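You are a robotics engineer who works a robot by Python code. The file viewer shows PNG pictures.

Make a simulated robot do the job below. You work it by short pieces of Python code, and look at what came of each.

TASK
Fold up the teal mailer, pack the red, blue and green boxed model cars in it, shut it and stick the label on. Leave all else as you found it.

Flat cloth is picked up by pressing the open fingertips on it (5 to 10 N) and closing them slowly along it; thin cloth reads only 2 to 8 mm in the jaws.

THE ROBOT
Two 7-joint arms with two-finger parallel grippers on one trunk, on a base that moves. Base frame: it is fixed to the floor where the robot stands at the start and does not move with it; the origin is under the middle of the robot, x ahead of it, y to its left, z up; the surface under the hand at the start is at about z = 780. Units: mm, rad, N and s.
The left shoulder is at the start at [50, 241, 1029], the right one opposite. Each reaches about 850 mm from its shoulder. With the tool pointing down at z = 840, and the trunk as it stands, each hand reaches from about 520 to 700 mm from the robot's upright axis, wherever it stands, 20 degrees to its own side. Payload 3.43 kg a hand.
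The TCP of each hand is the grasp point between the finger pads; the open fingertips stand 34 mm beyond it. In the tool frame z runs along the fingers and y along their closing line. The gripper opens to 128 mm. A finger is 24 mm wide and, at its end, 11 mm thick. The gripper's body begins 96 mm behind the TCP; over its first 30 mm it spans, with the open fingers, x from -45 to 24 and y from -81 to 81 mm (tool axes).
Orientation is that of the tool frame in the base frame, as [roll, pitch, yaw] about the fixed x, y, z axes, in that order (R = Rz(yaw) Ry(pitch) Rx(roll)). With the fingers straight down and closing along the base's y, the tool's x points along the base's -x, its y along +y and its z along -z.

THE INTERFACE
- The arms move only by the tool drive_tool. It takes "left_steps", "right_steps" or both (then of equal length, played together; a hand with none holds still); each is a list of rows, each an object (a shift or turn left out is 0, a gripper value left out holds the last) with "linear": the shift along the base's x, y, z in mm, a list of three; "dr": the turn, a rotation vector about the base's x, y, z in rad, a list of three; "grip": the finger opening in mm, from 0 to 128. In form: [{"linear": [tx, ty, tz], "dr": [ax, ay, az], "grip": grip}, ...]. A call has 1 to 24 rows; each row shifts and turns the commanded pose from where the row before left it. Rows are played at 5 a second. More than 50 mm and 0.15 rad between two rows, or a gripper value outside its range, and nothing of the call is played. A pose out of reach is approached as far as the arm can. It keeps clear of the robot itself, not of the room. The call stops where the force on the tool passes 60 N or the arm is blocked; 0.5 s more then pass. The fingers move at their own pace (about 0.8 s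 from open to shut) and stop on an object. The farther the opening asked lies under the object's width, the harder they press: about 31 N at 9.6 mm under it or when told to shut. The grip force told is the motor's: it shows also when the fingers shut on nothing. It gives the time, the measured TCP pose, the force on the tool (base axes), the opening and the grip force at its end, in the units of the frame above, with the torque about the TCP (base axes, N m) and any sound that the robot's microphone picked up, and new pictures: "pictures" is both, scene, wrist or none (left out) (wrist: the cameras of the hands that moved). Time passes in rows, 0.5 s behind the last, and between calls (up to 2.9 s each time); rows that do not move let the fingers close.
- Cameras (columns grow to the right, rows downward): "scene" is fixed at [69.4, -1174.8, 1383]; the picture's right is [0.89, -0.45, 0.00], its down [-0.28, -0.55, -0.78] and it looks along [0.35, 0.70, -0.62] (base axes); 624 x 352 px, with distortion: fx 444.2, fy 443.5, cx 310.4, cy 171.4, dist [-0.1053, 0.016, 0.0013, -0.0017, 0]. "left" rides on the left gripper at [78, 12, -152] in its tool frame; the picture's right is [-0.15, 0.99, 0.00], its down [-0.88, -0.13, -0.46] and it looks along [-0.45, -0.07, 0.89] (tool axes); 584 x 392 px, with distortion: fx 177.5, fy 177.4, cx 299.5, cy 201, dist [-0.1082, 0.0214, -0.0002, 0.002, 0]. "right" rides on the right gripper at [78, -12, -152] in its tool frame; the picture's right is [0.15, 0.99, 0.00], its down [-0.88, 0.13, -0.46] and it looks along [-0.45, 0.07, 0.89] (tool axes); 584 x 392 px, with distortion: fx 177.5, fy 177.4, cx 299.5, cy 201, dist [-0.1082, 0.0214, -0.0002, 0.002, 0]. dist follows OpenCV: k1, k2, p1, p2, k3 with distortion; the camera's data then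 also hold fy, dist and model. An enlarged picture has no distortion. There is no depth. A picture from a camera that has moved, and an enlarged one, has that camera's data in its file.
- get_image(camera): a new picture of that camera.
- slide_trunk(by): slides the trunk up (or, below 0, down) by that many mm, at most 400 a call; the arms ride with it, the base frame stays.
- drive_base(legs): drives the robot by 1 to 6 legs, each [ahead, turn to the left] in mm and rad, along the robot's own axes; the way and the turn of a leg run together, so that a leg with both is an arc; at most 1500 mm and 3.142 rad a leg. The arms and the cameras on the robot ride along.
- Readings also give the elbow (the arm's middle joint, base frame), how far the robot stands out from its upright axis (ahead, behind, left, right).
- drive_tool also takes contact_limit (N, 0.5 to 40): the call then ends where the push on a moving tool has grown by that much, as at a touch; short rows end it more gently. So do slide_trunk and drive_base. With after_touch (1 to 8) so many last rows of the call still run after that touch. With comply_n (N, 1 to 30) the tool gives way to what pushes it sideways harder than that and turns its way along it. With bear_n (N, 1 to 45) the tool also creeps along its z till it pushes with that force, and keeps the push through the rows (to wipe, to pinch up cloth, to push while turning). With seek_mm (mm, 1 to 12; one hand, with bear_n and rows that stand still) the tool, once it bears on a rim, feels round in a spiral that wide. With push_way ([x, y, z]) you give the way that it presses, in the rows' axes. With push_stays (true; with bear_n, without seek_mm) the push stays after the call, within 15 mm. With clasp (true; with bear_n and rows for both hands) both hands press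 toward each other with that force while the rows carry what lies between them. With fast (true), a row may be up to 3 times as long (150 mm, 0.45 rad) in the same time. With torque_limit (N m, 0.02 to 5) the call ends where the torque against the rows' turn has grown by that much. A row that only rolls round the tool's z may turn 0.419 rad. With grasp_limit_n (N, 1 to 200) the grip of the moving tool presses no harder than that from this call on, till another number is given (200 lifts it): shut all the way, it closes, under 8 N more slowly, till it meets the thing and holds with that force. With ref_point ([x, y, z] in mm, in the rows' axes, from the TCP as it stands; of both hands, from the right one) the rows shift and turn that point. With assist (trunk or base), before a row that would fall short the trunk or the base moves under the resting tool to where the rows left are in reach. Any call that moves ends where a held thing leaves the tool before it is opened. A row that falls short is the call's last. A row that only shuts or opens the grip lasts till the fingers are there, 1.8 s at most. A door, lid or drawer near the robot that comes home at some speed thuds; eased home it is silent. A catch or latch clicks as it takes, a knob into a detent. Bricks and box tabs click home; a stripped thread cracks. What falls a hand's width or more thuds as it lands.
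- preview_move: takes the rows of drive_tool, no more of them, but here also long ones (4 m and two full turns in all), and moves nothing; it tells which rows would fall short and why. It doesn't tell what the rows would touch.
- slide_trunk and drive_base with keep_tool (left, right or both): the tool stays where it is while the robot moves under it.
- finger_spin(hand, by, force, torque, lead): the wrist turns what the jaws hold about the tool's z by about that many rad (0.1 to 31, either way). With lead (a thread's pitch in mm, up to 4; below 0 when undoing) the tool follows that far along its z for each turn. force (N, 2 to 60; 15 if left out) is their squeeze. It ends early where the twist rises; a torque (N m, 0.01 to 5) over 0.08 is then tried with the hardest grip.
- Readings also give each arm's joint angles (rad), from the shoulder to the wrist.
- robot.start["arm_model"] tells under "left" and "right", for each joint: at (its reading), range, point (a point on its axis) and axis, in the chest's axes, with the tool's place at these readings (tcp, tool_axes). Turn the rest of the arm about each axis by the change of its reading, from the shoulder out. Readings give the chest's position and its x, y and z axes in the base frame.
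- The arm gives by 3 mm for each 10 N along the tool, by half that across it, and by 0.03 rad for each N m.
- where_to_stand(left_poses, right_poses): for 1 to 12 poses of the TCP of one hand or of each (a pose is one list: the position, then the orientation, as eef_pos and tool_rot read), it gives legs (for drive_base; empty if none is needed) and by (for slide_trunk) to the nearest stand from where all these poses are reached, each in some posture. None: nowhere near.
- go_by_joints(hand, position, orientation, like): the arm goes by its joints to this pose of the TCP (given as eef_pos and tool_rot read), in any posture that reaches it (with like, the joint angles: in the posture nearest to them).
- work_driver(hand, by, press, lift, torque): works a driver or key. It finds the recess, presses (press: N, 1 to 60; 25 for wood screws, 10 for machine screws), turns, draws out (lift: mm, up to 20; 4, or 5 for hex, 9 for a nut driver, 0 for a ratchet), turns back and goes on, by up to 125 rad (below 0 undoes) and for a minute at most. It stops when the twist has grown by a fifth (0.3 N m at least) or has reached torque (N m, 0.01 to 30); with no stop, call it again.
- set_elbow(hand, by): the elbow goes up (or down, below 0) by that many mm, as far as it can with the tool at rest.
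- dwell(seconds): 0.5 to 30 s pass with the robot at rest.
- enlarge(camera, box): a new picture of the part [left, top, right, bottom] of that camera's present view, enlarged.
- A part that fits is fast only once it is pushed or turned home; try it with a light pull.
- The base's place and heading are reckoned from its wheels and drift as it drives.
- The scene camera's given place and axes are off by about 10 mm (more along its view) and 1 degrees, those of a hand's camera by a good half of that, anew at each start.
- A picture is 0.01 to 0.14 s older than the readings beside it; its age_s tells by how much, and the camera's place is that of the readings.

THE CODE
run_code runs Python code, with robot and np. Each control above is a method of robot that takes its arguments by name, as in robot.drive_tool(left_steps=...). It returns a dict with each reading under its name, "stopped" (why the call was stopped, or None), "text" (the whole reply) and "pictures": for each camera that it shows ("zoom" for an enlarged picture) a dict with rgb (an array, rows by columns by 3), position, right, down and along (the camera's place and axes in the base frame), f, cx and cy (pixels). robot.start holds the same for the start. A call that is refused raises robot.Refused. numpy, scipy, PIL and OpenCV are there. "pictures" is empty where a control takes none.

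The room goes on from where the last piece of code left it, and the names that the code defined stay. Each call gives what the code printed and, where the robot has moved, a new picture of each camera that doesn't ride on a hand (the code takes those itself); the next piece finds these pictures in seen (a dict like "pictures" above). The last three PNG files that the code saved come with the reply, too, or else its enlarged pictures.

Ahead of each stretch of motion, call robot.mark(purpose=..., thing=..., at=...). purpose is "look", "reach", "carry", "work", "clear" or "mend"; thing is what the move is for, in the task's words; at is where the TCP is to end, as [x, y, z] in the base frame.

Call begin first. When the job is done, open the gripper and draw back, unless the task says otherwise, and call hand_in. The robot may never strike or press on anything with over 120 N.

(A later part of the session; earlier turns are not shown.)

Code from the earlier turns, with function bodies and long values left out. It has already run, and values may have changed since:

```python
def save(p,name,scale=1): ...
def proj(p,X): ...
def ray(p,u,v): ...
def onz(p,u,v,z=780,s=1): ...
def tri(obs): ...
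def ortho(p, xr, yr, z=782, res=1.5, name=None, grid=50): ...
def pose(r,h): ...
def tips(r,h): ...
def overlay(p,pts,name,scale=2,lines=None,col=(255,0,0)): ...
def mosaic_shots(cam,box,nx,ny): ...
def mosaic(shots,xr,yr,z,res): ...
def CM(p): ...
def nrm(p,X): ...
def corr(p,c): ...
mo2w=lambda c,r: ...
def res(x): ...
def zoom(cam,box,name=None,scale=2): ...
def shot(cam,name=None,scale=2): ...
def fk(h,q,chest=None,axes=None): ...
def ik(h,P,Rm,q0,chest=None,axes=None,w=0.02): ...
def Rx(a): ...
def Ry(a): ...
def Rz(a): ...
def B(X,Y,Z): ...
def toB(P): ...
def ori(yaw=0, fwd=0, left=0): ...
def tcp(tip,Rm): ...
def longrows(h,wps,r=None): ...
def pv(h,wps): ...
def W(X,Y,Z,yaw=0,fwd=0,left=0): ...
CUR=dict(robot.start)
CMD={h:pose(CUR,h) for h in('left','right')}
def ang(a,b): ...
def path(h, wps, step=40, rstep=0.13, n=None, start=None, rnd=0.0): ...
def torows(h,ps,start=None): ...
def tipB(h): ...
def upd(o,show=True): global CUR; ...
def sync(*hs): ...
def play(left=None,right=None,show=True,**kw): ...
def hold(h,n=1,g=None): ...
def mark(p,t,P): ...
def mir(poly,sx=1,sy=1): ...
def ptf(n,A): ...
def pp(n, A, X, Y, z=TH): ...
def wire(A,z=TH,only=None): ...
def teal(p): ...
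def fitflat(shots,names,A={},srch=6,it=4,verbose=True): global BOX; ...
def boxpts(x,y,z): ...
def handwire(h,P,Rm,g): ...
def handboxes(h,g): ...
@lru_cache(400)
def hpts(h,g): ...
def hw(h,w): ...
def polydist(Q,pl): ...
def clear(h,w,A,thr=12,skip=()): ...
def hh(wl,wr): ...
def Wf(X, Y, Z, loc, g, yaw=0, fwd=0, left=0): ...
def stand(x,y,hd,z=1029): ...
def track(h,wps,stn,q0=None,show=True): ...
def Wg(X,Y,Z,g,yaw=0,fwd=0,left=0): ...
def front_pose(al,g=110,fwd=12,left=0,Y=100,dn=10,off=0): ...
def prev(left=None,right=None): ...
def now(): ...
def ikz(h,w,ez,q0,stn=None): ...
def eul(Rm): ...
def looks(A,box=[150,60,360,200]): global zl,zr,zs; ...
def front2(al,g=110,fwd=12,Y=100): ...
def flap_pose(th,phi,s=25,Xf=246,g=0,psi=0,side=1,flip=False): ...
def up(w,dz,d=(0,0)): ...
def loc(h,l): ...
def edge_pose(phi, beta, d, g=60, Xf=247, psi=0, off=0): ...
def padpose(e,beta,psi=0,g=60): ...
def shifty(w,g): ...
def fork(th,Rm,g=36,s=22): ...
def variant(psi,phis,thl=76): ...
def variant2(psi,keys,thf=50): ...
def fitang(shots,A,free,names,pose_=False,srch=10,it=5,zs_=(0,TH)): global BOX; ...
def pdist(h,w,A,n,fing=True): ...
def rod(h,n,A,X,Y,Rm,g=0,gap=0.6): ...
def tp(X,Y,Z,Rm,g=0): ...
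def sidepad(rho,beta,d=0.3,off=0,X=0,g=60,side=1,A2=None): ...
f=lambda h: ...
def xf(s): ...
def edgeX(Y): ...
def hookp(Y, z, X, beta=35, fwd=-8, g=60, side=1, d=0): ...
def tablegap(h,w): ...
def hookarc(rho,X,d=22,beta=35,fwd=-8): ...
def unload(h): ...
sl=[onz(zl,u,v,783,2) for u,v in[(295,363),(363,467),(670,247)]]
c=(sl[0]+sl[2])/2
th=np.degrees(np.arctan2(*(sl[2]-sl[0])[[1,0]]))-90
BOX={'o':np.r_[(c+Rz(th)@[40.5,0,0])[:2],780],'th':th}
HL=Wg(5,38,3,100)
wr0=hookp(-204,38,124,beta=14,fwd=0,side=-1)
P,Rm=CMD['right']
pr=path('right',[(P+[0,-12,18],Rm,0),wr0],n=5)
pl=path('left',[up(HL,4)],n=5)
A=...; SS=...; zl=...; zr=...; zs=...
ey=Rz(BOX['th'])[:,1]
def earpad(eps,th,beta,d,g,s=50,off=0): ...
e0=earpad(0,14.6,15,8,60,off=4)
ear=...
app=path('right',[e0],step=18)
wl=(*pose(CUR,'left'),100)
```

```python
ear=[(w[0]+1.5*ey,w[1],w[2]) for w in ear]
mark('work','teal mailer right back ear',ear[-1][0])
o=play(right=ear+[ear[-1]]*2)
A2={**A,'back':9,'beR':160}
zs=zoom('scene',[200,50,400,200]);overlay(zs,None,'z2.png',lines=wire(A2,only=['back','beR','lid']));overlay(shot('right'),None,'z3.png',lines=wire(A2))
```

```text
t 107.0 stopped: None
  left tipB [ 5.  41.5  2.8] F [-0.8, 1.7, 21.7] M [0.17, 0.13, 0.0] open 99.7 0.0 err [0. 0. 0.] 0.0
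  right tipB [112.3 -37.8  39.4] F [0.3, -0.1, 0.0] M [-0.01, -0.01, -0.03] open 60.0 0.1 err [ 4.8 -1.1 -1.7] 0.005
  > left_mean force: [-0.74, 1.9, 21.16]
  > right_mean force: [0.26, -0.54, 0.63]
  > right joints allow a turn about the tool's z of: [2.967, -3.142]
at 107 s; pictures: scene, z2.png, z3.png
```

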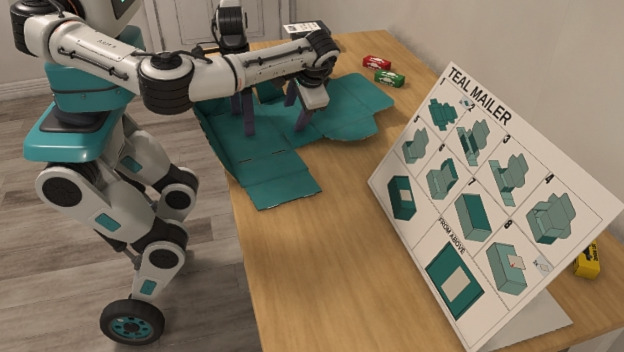

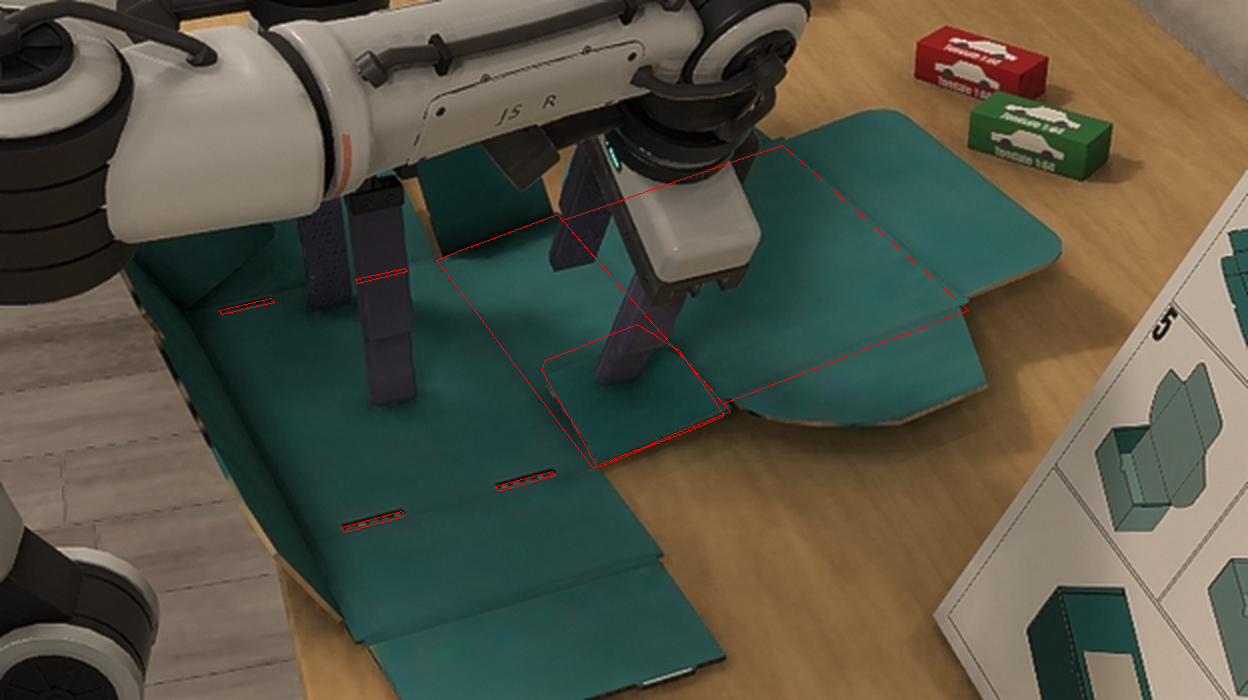

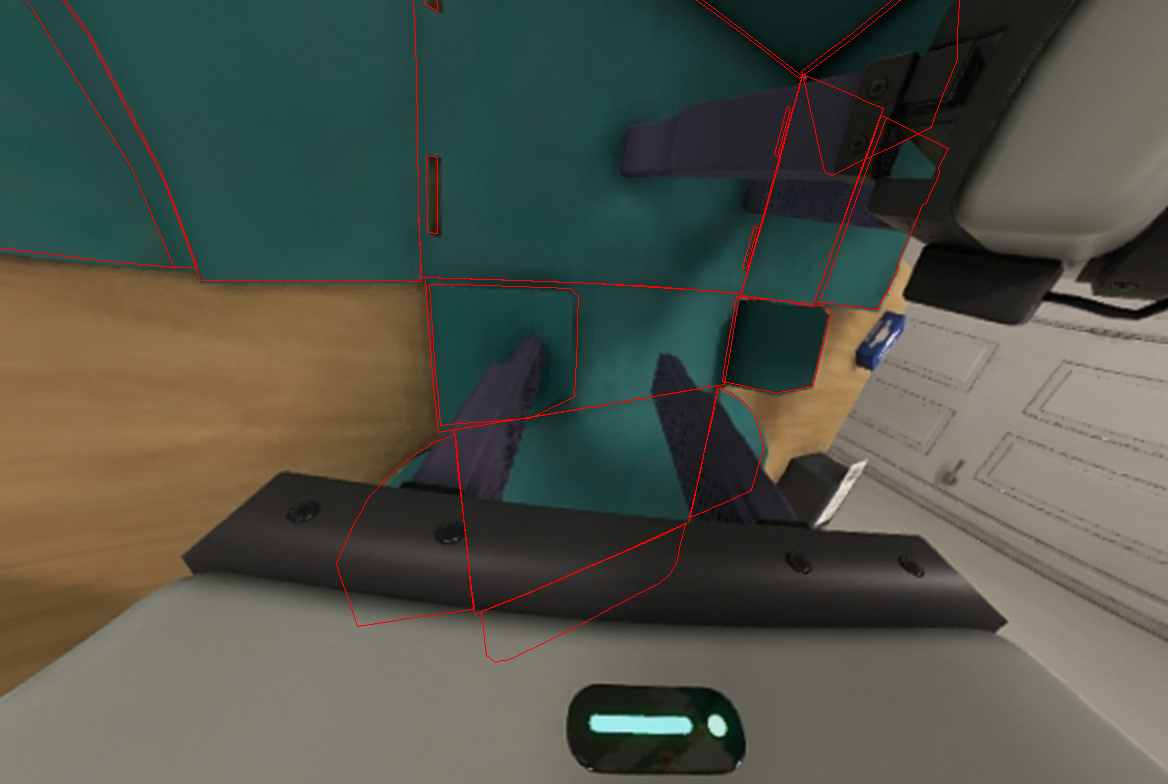

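```python
A.update(beR=80,back=14)
feR=[]
for e,th,s,r in[(0,61,44,58),(14,62,38,57),(32,64,34,56),(52,64,32,55),(72,64,30,54),(92,64,28,54),(112,63,26,54),(132,62,25,54),(148,62,25,54),(162,61,25,54)]:
    A2={**A,'front':th,'feR':e};Rm=ori(yaw=np.interp(e,[0,160],[45,25]),left=np.interp(e,[0,100],[12,32]),fwd=np.interp(e,[0,60],[-6,0]));feR.append(rod('right','feR',A2,-76-s,-116.5-r,Rm,gap=6 if e==0 else .6))
ret=[ear[8],ear[7],ear[6],ear[5]]
tr=path('right',[tp(85,-135,105,ori(yaw=8,left=26),40),tp(-50,-178,100,ori(yaw=32,left=16,fwd=-4),0),tp(-125,-178,90,feR[0][1]),tp(-146,-176,55,feR[0][1]),feR[0]],start=ret[-1],step=42)
print([clear('right',w,A,10) for w in tr]);print([hh(wl,w)[0] for w in tr+feR])
if prev(right=ret+tr+feR[1:]):
    mark('reach','teal mailer right front ear',feR[0][0])
    o=play(right=ret+tr,show=False)
    mark('work','teal mailer right front ear',feR[-1][0])
    o=play(right=feR[1:]+[feR[-1]]*2)
    A2={**A,'feR':160}
    zs=zoom('scene',[170,50,400,200]);overlay(zs,None,'z2.png',lines=wire(A2,only=['back','beR','lid','front','feR']));overlay(shot('left'),None,'z3.png',lines=wire(A2))
```

```text
[{}, {}, {}, {}, {}, {}, {}, {}, {'feR': ('fin-', 7.3)}]
[90, 97, 106, 120, 140, 146, 158, 162, 156, 156, 149, 143, 133, 116, 95, 73, 60, 54, 56]
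22 rows: every row is in reach
t 112.4 stopped: None
  left tipB [ 4.9 41.6  2.8] F [-0.1, 1.3, 21.4] M [0.18, 0.16, -0.01] open 99.7 0.1 err [0. 0. 0.] 0.004
  right tipB [-58.4 -69.1  37.9] F [0.3, -0.5, 1.1] M [0.01, 0.0, 0.04] open 0.2 12.1 err [ 2.7  0.6 -0.4] 0.005
  > left_mean force: [-0.86, 2.28, 21.34]
  > right_mean force: [0.36, -0.58, 0.7]
  > right joints allow a turn about the tool's z of: [3.316, -2.793]
at 112 s; pictures: scene, z2.png, z3.png
```

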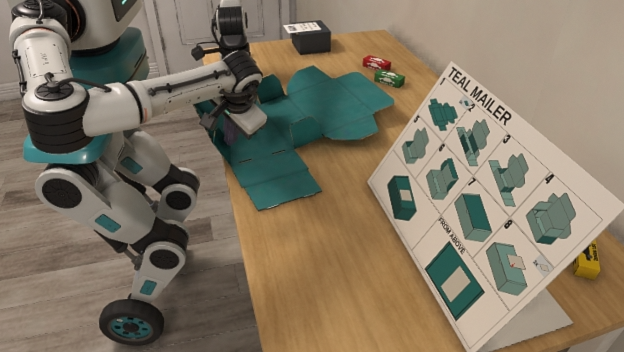

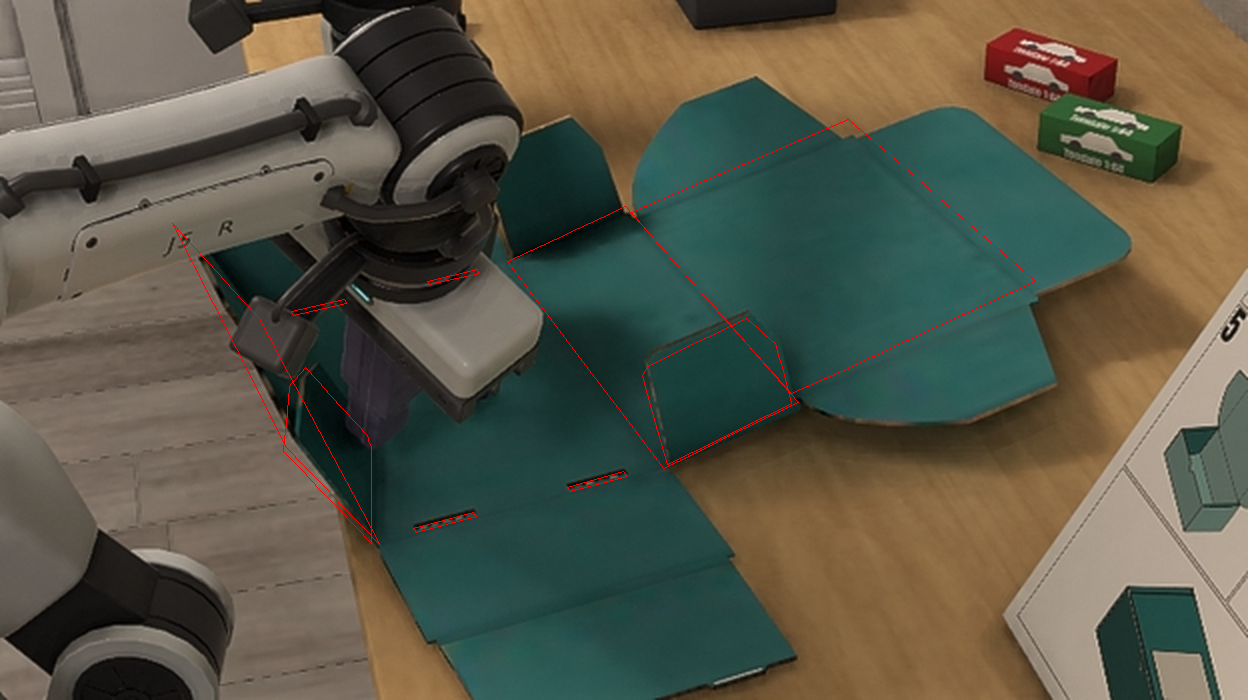

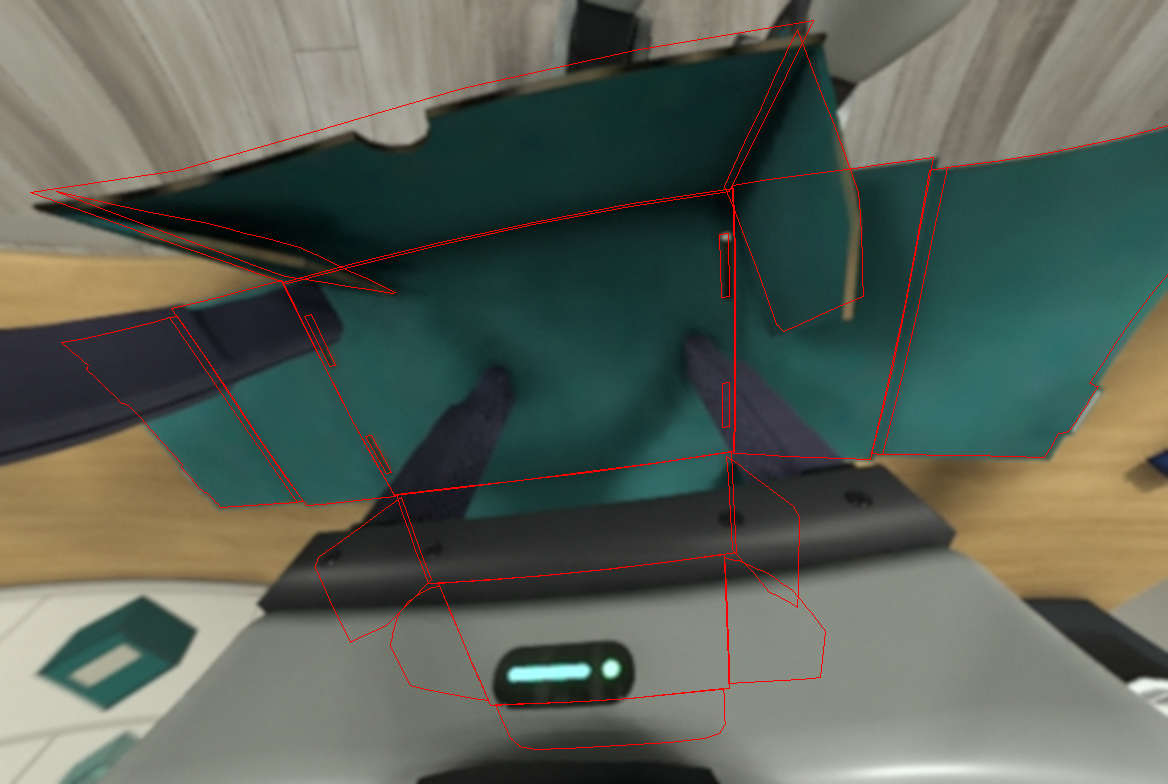

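```python
A.update(feR=80,front=67,back=12)
def cap(th,n=43,g=110,fwd=-8,Y=-123,back=0,lead=0):
    t=np.radians(th);s=74+back;n=n+lead
    return Wf(76+s*np.cos(t)-n*np.sin(t),Y,1.4+s*np.sin(t)+n*np.cos(t),(0,-g/2,34),g,yaw=90,fwd=fwd)
c0=cap(12,n=38,back=7)
ret=[feR[7],feR[6],feR[5],feR[4]]
tr=path('right',[tp(-30,-160,85,ori(yaw=42,left=20),10),tp(40,-140,120,ori(yaw=70,left=8,fwd=-4),70),up(c0,50),c0],start=ret[-1],step=38)
print([clear('right',w,A,10) for w in tr]);print([hh(wl,w)[0] for w in tr])
ph1=[cap(t,n=n) for t,n in[(12,38),(18,39),(27,40),(38,41),(49,42),(60,43),(70,43.5),(79,44),(86,44)]]
for w,t in zip(ph1,(12,18,27,38,49,60,70,79,86)): print(t,clear('right',w,{**A,'back':t},12),hh(wl,w)[0],clear('left',wl,{**A,'back':t+5},20,skip=('base',)))
if prev(right=ret+tr+ph1):
    mark('reach','teal mailer right ears',c0[0])
    o=play(right=ret+tr)
    zl=shot('left');zr=shot('right')
    SS=[zoom('scene',b) for b in([170,40,300,130],[195,130,340,215],[260,40,400,110],[300,70,410,160])]
    A=fitang(SS+[zl,zr],A,['back','front','oL','beR','feR','feL','beL'],['oR','iR','beR','feR','feL','beL','front','dL','dR','tuck','iL','oL'],pose_=True,srch=8,it=4)
    zs=zoom('scene',[150,20,400,200]);overlay(zs,None,'z2.png',lines=wire(A));overlay(zl,None,'z1.png',lines=wire(A));overlay(zr,None,'z3.png',lines=wire(A))
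```

```text
[{'feR': ('tip+', 9.5)}, {}, {}, {}, {}, {}, {}, {}, {}, {'beR': ('tip-', 7.0)}]
[117, 110, 102, 95, 90, 87, 85, 84, 84, 71]
12 {'beR': ('tip-', 0.0)} 67 {'oL': ('tip+', 16.8), 'table': ('tip+', 2.6)}
18 {'beR': ('tip-', 0.1)} 66 {'oL': ('tip+', 16.8), 'table': ('tip+', 2.6)}
27 {'beR': ('tip-', 0.1)} 66 {'oL': ('tip+', 16.8), 'table': ('tip+', 2.6)}
38 {'beR': ('tip-', 0.2)} 68 {'oL': ('tip+', 16.8), 'table': ('tip+', 2.6)}
49 {'beR': ('tip-', 0.2)} 70 {'beL': ('fin+', 19.2), 'oL': ('tip+', 16.8), 'table': ('tip+', 2.6)}
60 {'beR': ('tip-', 0.3)} 70 {'beL': ('fin+', 18.8), 'oL': ('tip+', 16.8), 'table': ('tip+', 2.6)}
70 {'beR': ('tip-', 0.3)} 68 {'beL': ('fin+', 18.1), 'oL': ('tip+', 16.8), 'table': ('tip+', 2.6)}
79 {'feR': ('tip+', 10.3), 'beR': ('tip-', 0.3)} 65 {'beL': ('fin+', 17.2), 'oL': ('tip+', 16.8), 'table': ('tip+', 2.6)}
86 {'feR': ('tip+', 9.3), 'beR': ('tip-', 0.0)} 62 {'beL': ('fin+', 16.2), 'oL': ('tip+', 16.8), 'table': ('tip+', 2.6)}
23 rows: every row is in reach
t 115.7 stopped: None
  left tipB [ 4.9 41.5  2.8] F [-1.1, 0.8, 21.1] M [0.14, 0.13, -0.01] open 99.7 0.0 err [ 0.  -0.1  0. ] 0.004
  right tipB [  96.6 -123.3   64.2] F [-0.4, -0.2, -0.1] M [-0.04, -0.04, -0.03] open 110.0 0.1 err [ 3.8 -0.2  1.2] 0.006
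  > right joints allow a turn about the tool's z of: [4.189, -1.745]
548 pts med 0.4 {'front': 63.7, 'back': 11.0, 'dL': 17.3, 'lid': -2.0, 'tuck': 0.0, 'dR': 1.0, 'beL': 85.2, 'feL': 80.6, 'oL': 18.9, 'iL': 0.6, 'beR': 77.1, 'feR': 79.5} {'o': array([ 327.3, -260.4,  780. ]), 'th': np.float64(-0.8684943676206716)}
at 116 s; pictures: scene, z2.png, z1.png, z3.png
```

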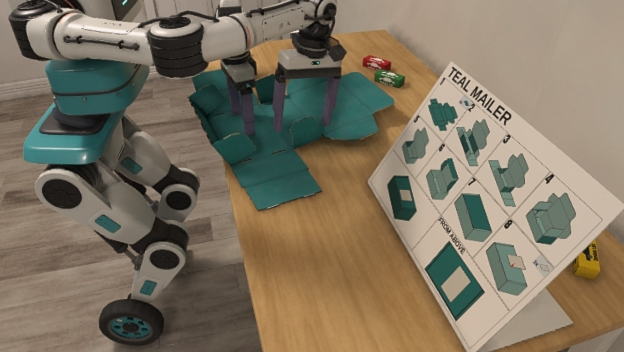

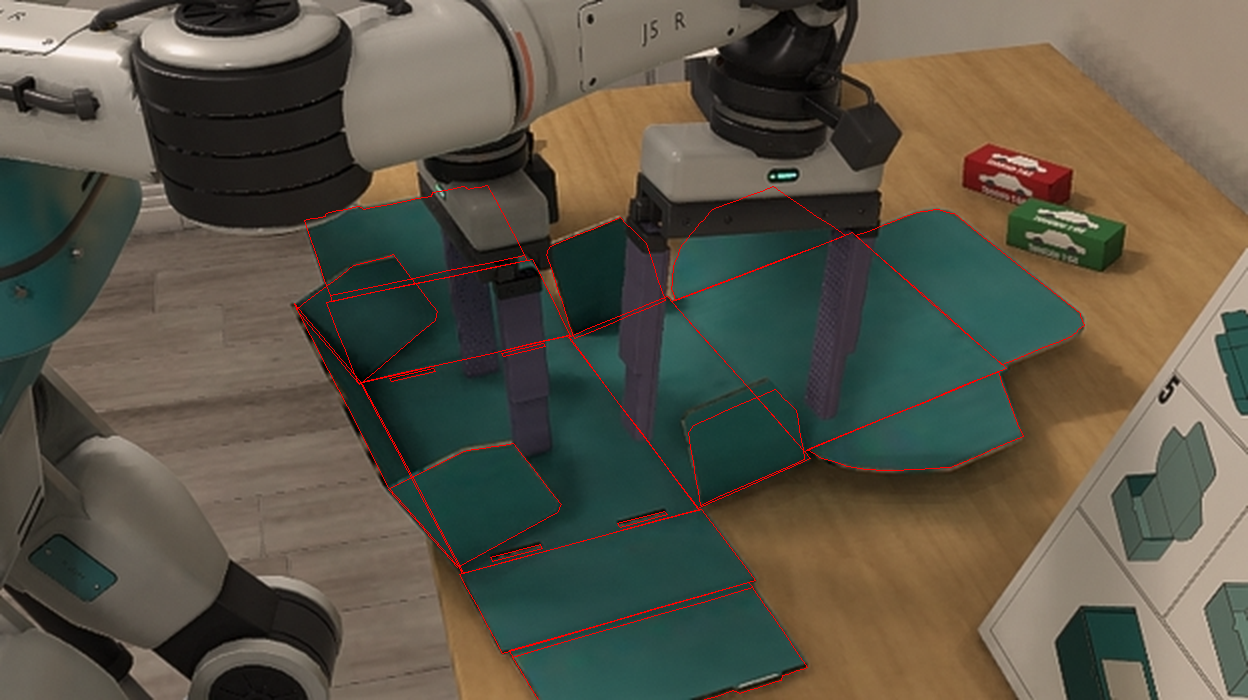

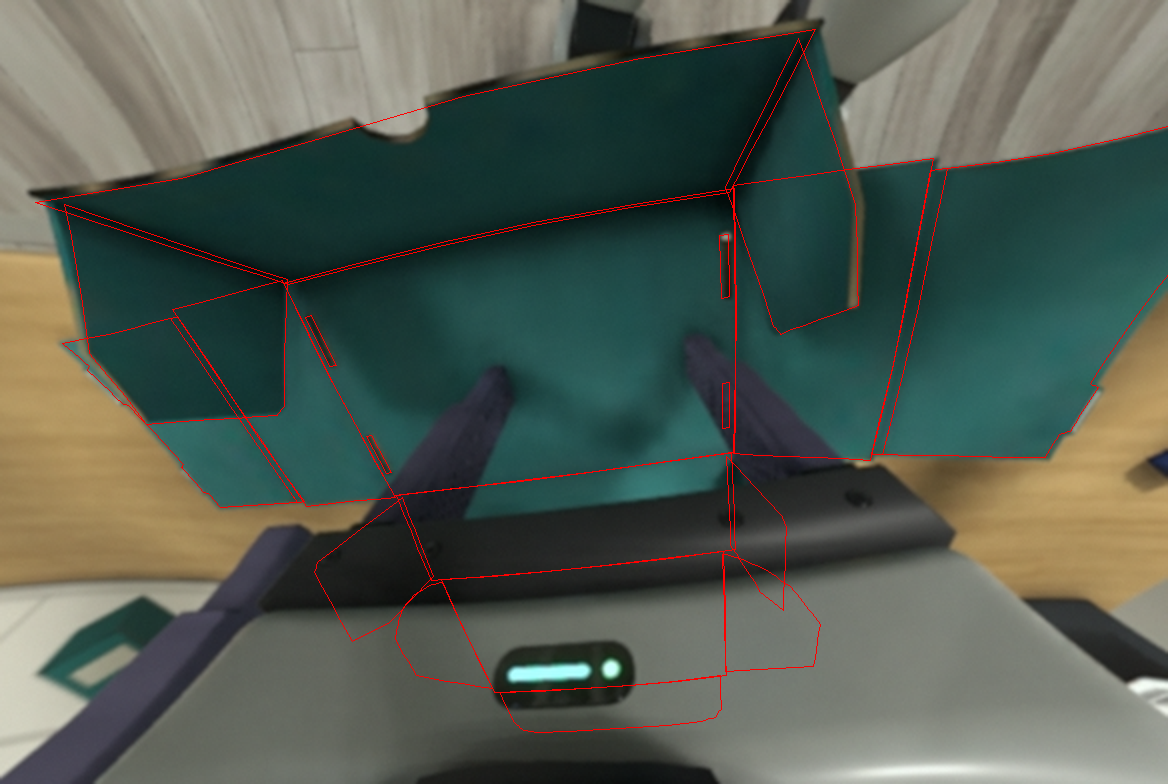

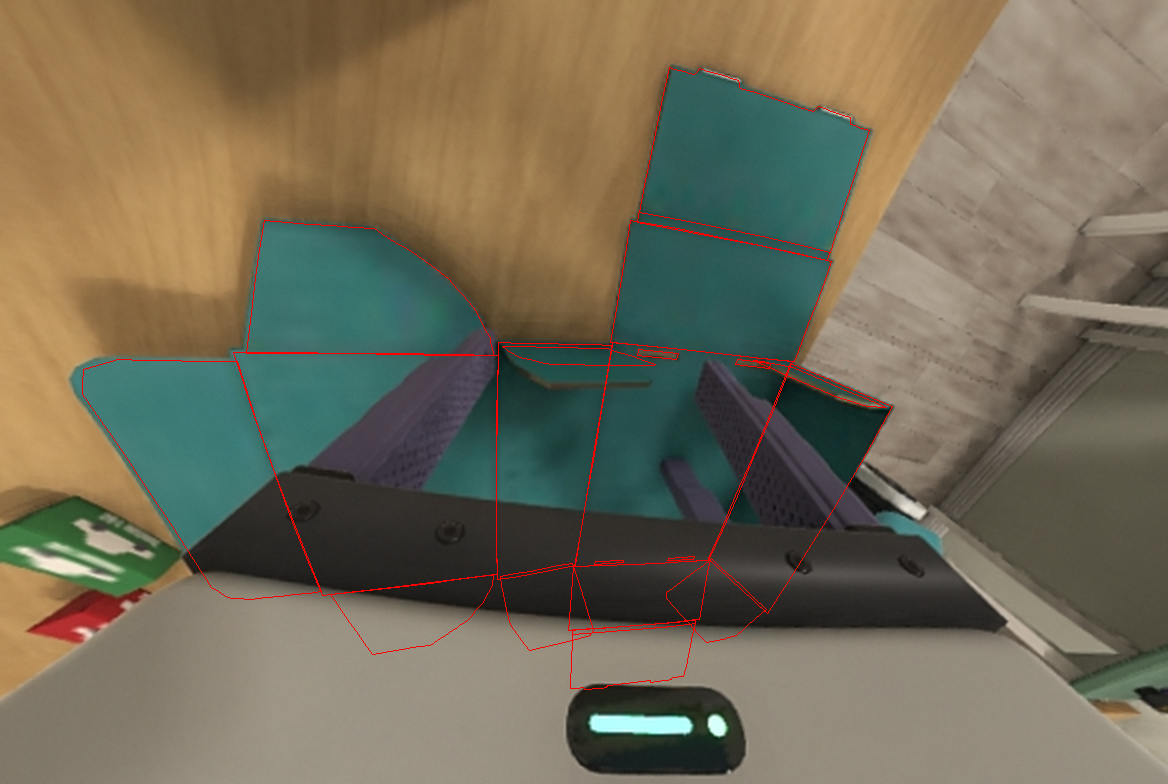

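```python
import inspect
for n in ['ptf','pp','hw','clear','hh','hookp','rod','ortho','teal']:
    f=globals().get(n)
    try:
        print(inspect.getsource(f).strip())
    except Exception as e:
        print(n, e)
pS=zoom('scene',[150,90,430,300],'s.png') if False else None
pL=shot('left');pR=shot('right');pS=shot('scene')
print(pL.keys())
```

```text
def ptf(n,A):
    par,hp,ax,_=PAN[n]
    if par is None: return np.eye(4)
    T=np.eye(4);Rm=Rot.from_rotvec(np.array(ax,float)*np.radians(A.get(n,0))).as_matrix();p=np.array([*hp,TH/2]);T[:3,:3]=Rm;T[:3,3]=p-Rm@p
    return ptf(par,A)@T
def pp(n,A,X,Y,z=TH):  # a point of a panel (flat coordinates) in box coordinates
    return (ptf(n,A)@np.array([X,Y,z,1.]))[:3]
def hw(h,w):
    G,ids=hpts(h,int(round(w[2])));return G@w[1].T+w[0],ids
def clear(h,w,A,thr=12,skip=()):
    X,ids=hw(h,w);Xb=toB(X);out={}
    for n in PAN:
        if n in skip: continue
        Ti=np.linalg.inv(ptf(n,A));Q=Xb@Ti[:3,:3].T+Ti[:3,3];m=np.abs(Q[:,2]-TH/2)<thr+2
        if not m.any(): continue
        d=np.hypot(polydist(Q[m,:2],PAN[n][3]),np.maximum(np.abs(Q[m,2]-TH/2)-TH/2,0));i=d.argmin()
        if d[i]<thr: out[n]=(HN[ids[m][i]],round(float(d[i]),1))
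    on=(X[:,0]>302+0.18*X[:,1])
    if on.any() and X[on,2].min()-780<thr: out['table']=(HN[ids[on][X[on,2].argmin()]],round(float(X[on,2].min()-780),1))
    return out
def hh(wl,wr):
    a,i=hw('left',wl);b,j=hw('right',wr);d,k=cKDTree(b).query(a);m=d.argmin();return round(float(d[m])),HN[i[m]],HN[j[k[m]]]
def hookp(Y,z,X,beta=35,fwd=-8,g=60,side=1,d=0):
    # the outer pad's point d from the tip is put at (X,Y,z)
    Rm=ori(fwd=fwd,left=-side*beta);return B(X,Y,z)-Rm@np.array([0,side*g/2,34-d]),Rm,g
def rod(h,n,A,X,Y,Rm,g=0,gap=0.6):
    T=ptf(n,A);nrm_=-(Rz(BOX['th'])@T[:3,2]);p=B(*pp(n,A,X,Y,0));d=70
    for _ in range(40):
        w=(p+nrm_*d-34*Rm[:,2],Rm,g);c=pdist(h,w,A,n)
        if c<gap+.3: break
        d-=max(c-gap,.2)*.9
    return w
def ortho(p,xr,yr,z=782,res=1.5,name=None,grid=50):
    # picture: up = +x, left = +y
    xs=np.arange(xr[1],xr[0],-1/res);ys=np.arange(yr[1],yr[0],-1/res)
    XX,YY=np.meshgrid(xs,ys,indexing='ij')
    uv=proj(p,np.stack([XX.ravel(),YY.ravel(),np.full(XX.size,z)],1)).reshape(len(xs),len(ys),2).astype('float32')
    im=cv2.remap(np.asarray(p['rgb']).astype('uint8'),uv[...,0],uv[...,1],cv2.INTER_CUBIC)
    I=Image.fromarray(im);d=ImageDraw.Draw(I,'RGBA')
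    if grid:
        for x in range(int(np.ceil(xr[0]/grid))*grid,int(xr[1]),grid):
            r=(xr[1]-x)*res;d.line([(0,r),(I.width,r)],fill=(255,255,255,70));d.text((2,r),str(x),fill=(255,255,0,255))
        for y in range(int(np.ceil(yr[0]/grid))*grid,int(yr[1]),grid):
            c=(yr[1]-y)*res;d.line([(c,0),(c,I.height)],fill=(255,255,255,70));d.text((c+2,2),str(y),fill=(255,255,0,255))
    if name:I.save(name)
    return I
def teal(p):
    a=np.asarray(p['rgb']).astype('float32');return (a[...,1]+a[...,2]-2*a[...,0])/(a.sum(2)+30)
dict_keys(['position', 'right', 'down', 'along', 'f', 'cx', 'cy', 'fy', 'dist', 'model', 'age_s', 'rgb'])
at 116 s; pictures: none, as the robot has not moved
```

```python
A['beR']=85.;A['beL']=83.
overlay(pR,None,'r.png',2,lines=wire(A,only=['base','front','back','feR','beR','oR','iR','dR']))
overlay(pL,None,'l.png',2,lines=wire(A,only=['base','front','back','feL','beL','oL','iL','dL']))
zS=zoom('scene',[110,40,390,240],'s.png',2)
print(tipB('left'),tipB('right'),CUR['left_ft_force'],CUR['right_ft_force'],CMD['right'][0]-pose(CUR,'right')[0], toB(c0[0]))
```

```text
[ 4.6 41.4  2.8] [  96.2 -123.5   64.2] [-1.1, 0.8, 21.1] [-0.4, -0.2, -0.1] [-3.8  0.2 -1.2] [  97.2 -123.2   96.7]
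at 116 s; pictures: r.png, l.png, s.png
```

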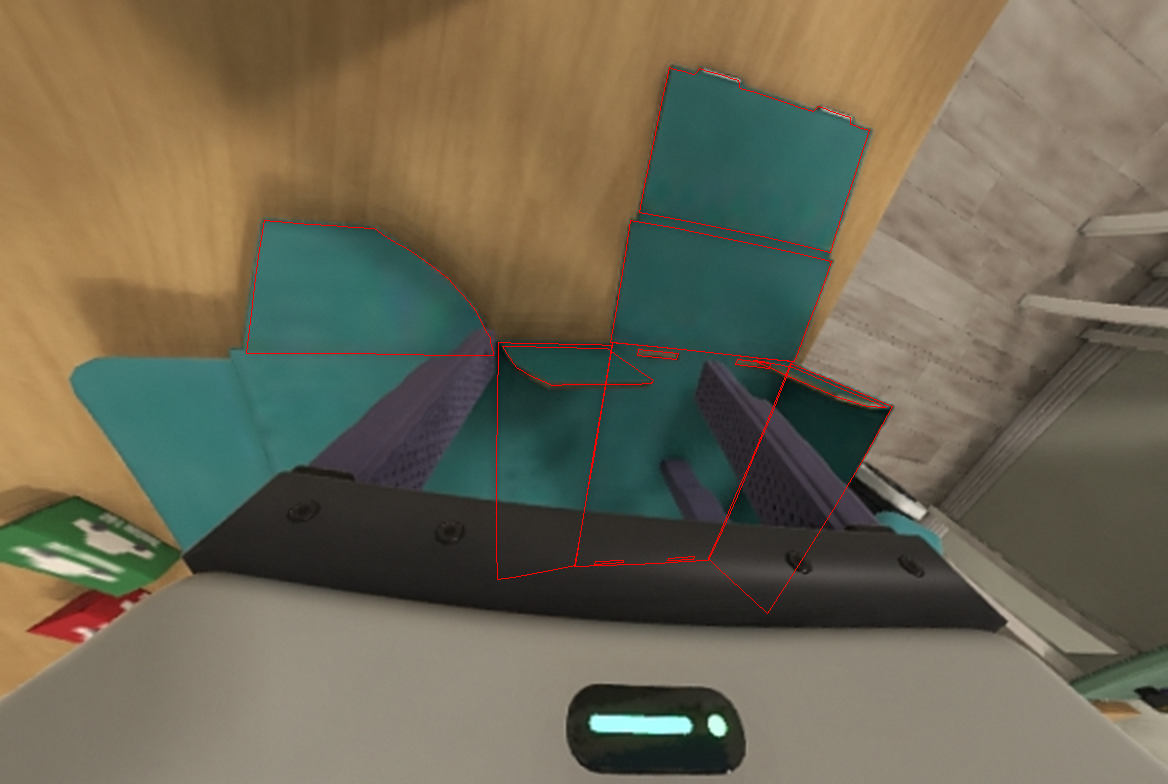

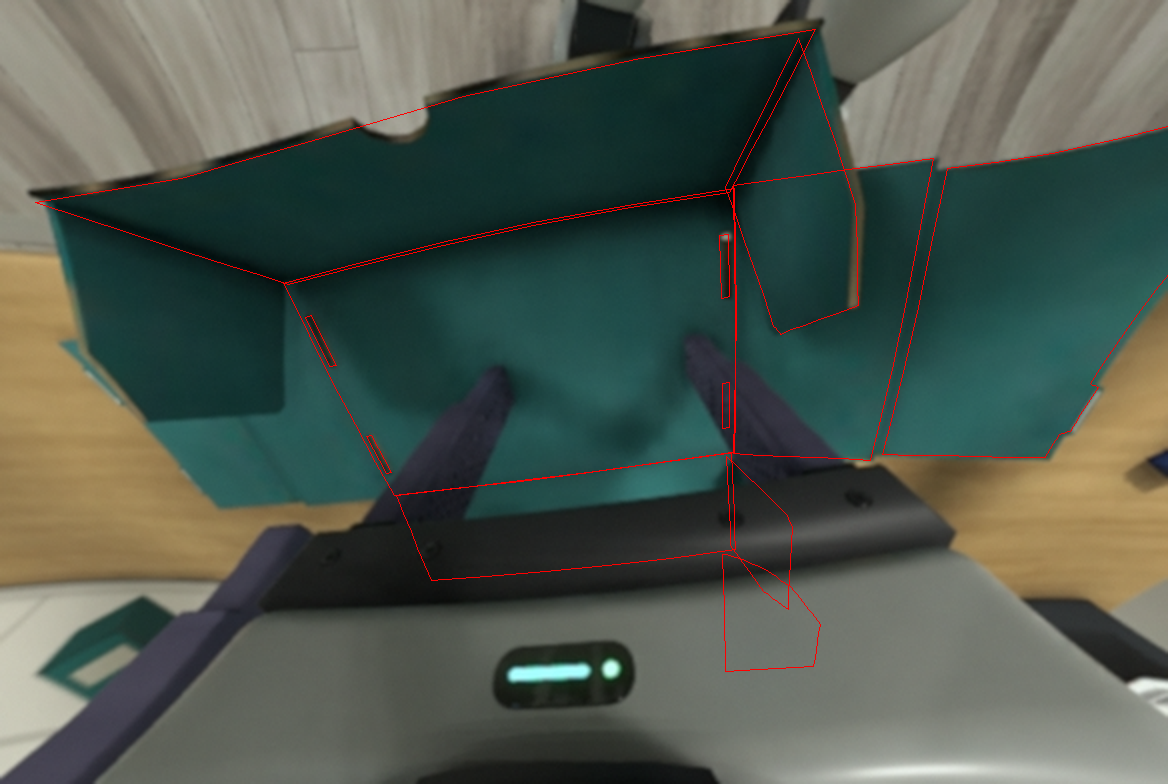

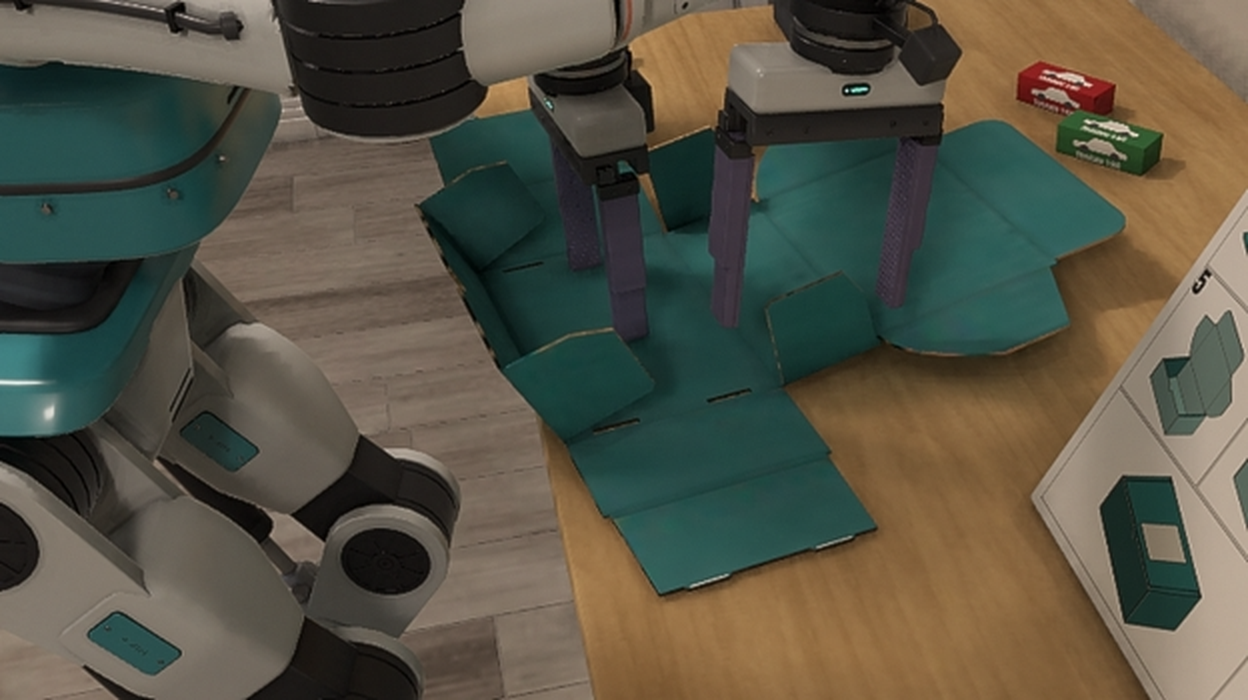

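```python
def backpt(w): return toB(w[0]+w[1]@np.array([0,-w[2]/2,34]))
def frontpt(w): return toB(w[0]+w[1]@np.array([0,w[2]/2,34]))
for w in ph1: print(backpt(w).round(1),frontpt(w).round(1),w[2])
print('c0',backpt(c0),frontpt(c0))
for th in (11,20,30,40,50,60,70,80,86,90):
    A2={**A,'back':th};print(th,[pp('beR',A2,x,y,1.4).round(1).tolist() for x,y in[(152,-116.5),(149.5,-164),(137.2,-189.5),(79,-189.5)]])
for th in (64,70,75,80,86,90):
    A2={**A,'front':th};print(th,[pp('feR',A2,-x,y,1.4).round(1).tolist() for x,y in[(152,-116.5),(149.5,-164),(137.2,-189.5),(79,-189.5)]])
```

```text
[ 140.1 -123.2   54. ] [  31.2 -123.1   69.3] 110
[ 133.9 -123.2   61.4] [  25.  -123.1   76.7] 110
[ 123.4 -123.2   70.6] [  14.5 -123.1   85.9] 110
[ 108.7 -123.2   79.3] [  -0.2 -123.1   94.6] 110
[  92.5 -123.2   84.8] [ -16.5 -123.1  100.1] 110
[  75.4 -123.2   87. ] [ -33.5 -123.1  102.3] 110
[  60.1 -123.2   85.8] [ -48.9 -123.1  101.1] 110
[  46.6 -123.2   82.4] [ -62.4 -123.1   97.7] 110
[  36.9 -123.1   78.3] [ -72.  -123.1   93.6] 110
c0 [ 147.  -123.2   55.4] [  38.  -123.1   70.7]
11 [[150.6, -116.5, 15.9], [139.1, -120.6, 61.9], [122.2, -122.9, 84.5], [65.1, -122.9, 73.4]]
20 [[147.4, -116.5, 27.4], [128.9, -120.6, 71.0], [108.6, -122.9, 90.7], [53.9, -122.9, 70.8]]
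30 [[141.8, -116.5, 39.4], [116.0, -120.6, 79.1], [92.6, -122.9, 95.0], [42.2, -122.9, 65.9]]
40 [[134.2, -116.5, 50.3], [101.9, -120.6, 84.9], [76.1, -122.9, 96.4], [31.6, -122.9, 59.0]]
50 [[124.9, -116.5, 59.6], [87.0, -120.6, 88.1], [59.6, -122.9, 95.0], [22.2, -122.9, 50.4]]
60 [[114.0, -116.5, 67.2], [71.8, -120.6, 88.7], [43.6, -122.9, 90.8], [14.5, -122.9, 40.4]]
70 [[102.0, -116.5, 72.8], [56.7, -120.6, 86.7], [28.6, -122.9, 83.8], [8.7, -122.9, 29.1]]
80 [[89.2, -116.5, 76.2], [42.2, -120.6, 82.0], [15.0, -122.9, 74.3], [4.9, -122.9, 17.0]]
86 [[81.3, -116.5, 77.2], [33.9, -120.6, 78.0], [7.7, -122.9, 67.5], [3.7, -122.9, 9.5]]
90 [[76.0, -116.5, 77.4], [28.7, -120.6, 74.9], [3.3, -122.9, 62.6], [3.3, -122.9, 4.4]]
64 [[-109.3, -116.5, 69.7], [-66.2, -125.1, 87.9], [-38.3, -129.7, 87.9], [-12.8, -129.7, 35.6]]
70 [[-102.0, -116.5, 72.8], [-57.2, -125.1, 86.4], [-29.5, -129.7, 83.5], [-9.6, -129.7, 28.8]]
75 [[-95.7, -116.5, 74.8], [-49.9, -125.1, 84.5], [-22.5, -129.7, 79.1], [-7.4, -129.7, 22.9]]
80 [[-89.2, -116.5, 76.2], [-42.8, -125.1, 81.9], [-15.9, -129.7, 74.1], [-5.8, -129.7, 16.8]]
86 [[-81.3, -116.5, 77.2], [-34.5, -125.1, 78.0], [-8.7, -129.7, 67.5], [-4.6, -129.7, 9.4]]
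90 [[-76.0, -116.5, 77.4], [-29.3, -125.1, 74.9], [-4.2, -129.7, 62.6], [-4.2, -129.7, 4.4]]
at 116 s; pictures: none, as the robot has not moved
```

```python
p1=path('right',ph1,n=14)
if prev(right=p1):
    mark('work','teal mailer: back wall up by its ear',p1[-1][0])
    o=play(right=p1)
pR=shot('right');pL=shot('left')
A['back']=86
print(loc('right',(0,-55,34)),loc('right',(0,55,34)))
overlay(pR,None,'r.png',2,lines=wire(A,only=['base','front','back','feR','beR','oR','iR']))
overlay(pL,None,'l.png',2,lines=wire(A,only=['base','front','back','feL','beL','oL','iL','feR','beR']))
zS=zoom('scene',[110,20,390,220],'s.png',2)
```

```text
14 rows: every row is in reach
t 118.8 stopped: None
  left tipB [ 4.6 41.3  2.8] F [-0.4, 1.5, 21.4] M [0.16, 0.13, -0.01] open 99.7 0.0 err [ 0.  -0.1  0. ] 0.002
  right tipB [ -14.2 -123.7   87.4] F [0.5, -0.7, 4.0] M [0.01, -0.29, -0.01] open 110.0 0.1 err [ 2.9 -0.4  1.5] 0.014
  > right joints allow a turn about the tool's z of: [4.014, -1.92]
[  40.3 -123.9   80.4] [ -68.8 -123.5   94.4]
at 119 s; pictures: scene, r.png, l.png, s.png
```

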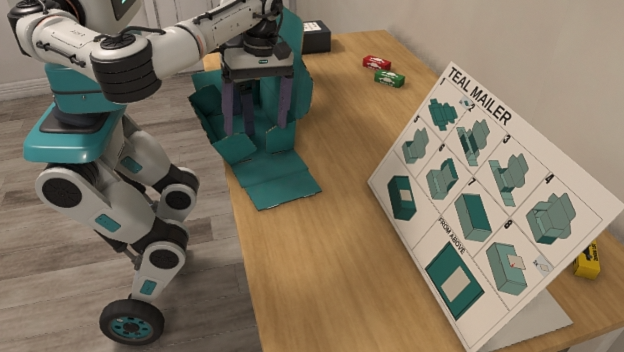

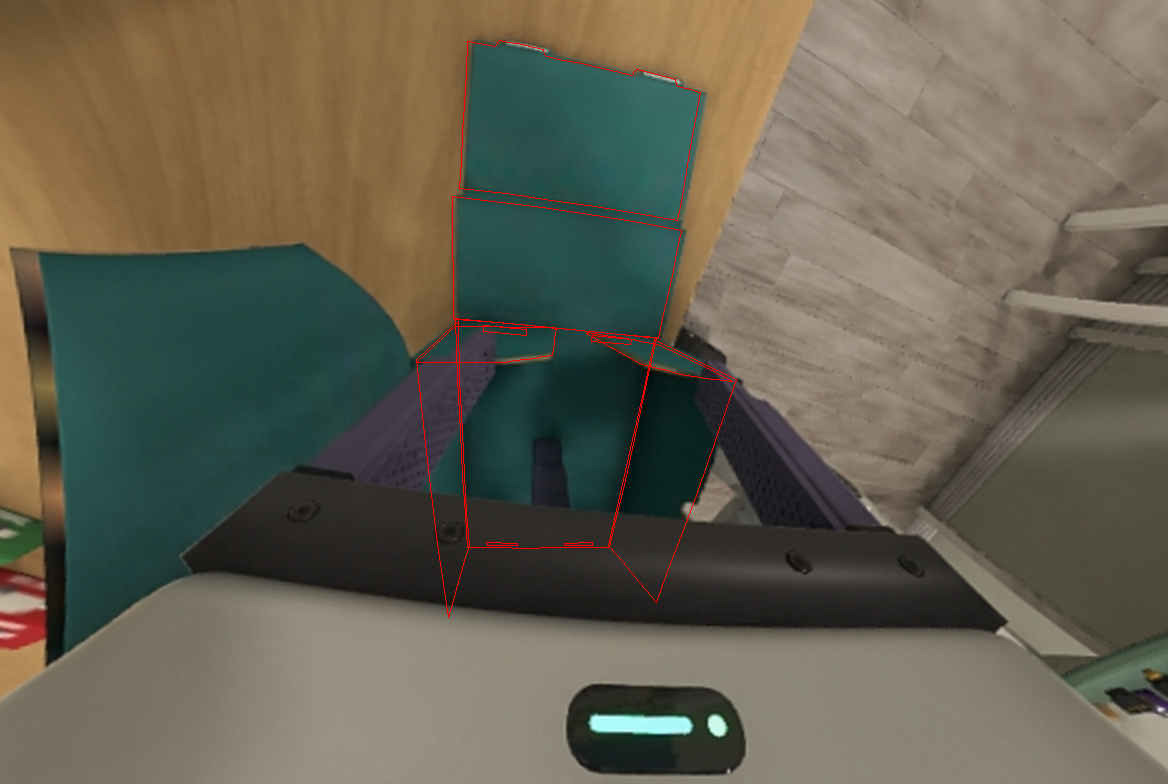

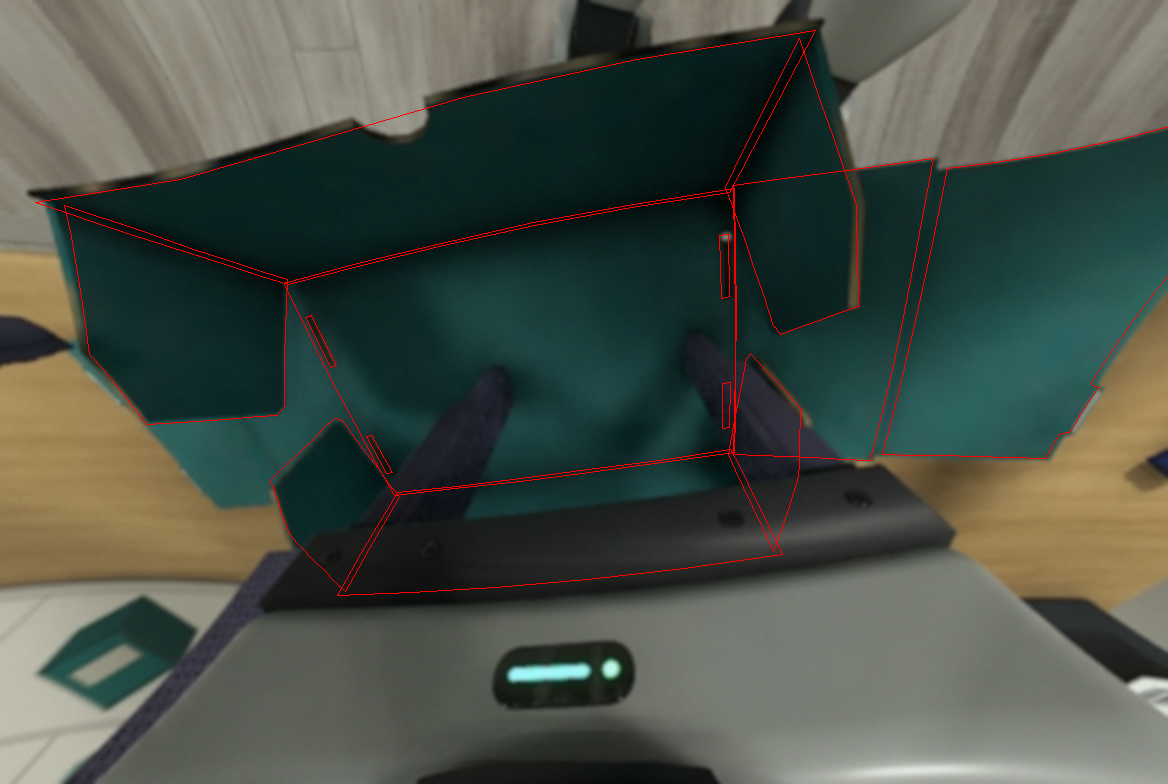

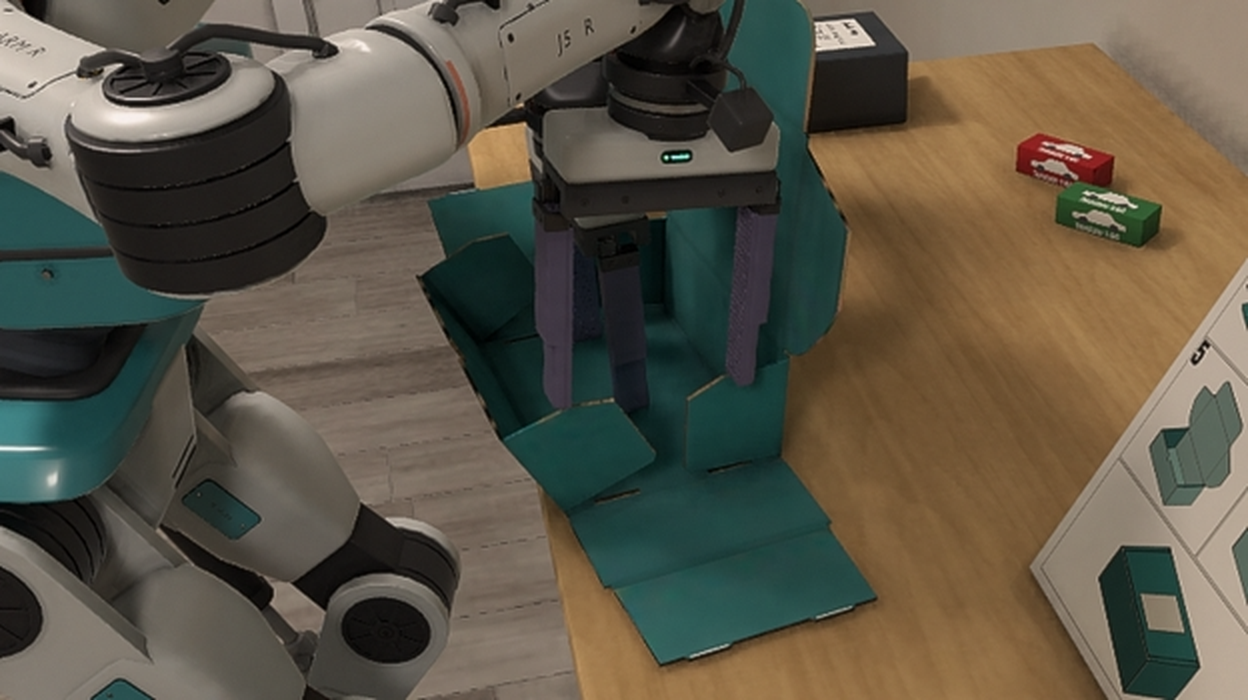

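```python
def two(b,f,Y=-123,dx=-2.5,dz=-1.0):
    b=np.array(b,float);f=np.array(f,float);g=np.linalg.norm(b-f);fw=-np.degrees(np.arctan2(f[1]-b[1],b[0]-f[0]))
    return Wf(b[0]+dx,Y,b[1]+dz,(0,-g/2,34),g,yaw=90,fwd=fw)
ks=[two((38,78),(-70,88)),two((37,77),(-61,85.8)),two((36,76.5),(-51,83)),two((36,76),(-43,79.5)),two((36,75.3),(-37,75.3))]
for w in ks: print(backpt(w).round(1),frontpt(w).round(1),round(w[2],1))
p2=path('right',ks,n=9)
if prev(right=p2):
    mark('work','teal mailer: front wall up by its ear',p2[-1][0])
    o=play(right=p2)
pR=shot('right');pL=shot('left')
A['back']=90;A['front']=90
g=CUR['right_opening'];print(loc('right',(0,-g/2,34)),loc('right',(0,g/2,34)))
overlay(pR,None,'r.png',2,lines=wire(A,only=['base','front','back','feR','beR','oR','iR']))
overlay(pL,None,'l.png',2,lines=wire(A,only=['base','front','back','feL','beL','oL','iL','feR','beR']))
zS=zoom('scene',[110,20,390,220],'s.png',2)
```

```text
[  35.5 -123.    77. ] [ -72.5 -123.    87. ] 108.5
[  34.5 -123.    76. ] [ -63.5 -123.    84.8] 98.4
[  33.5 -123.    75.5] [ -53.5 -123.    82. ] 87.2
[  33.5 -123.    75. ] [ -45.5 -123.    78.5] 79.1
[  33.5 -123.    74.3] [ -39.5 -123.    74.3] 73.0
9 rows: every row is in reach
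t 121.0 stopped: None
  left tipB [ 4.6 41.3  2.8] F [0.1, 1.0, 23.2] M [0.21, 0.14, -0.04] open 99.7 0.0 err [ 0.  -0.1  0. ] 0.002
  right tipB [   2.6 -125.    79.9] F [2.3, -0.7, 12.8] M [-0.01, 0.1, 0.06] open 75.2 0.2 err [ 5.5 -1.8  5.6] 0.008
  > right joints allow a turn about the tool's z of: [3.84, -1.92]
[  40.2 -125.    80. ] [ -35.  -124.9   79.8]
at 121 s; pictures: scene, r.png, l.png, s.png
```

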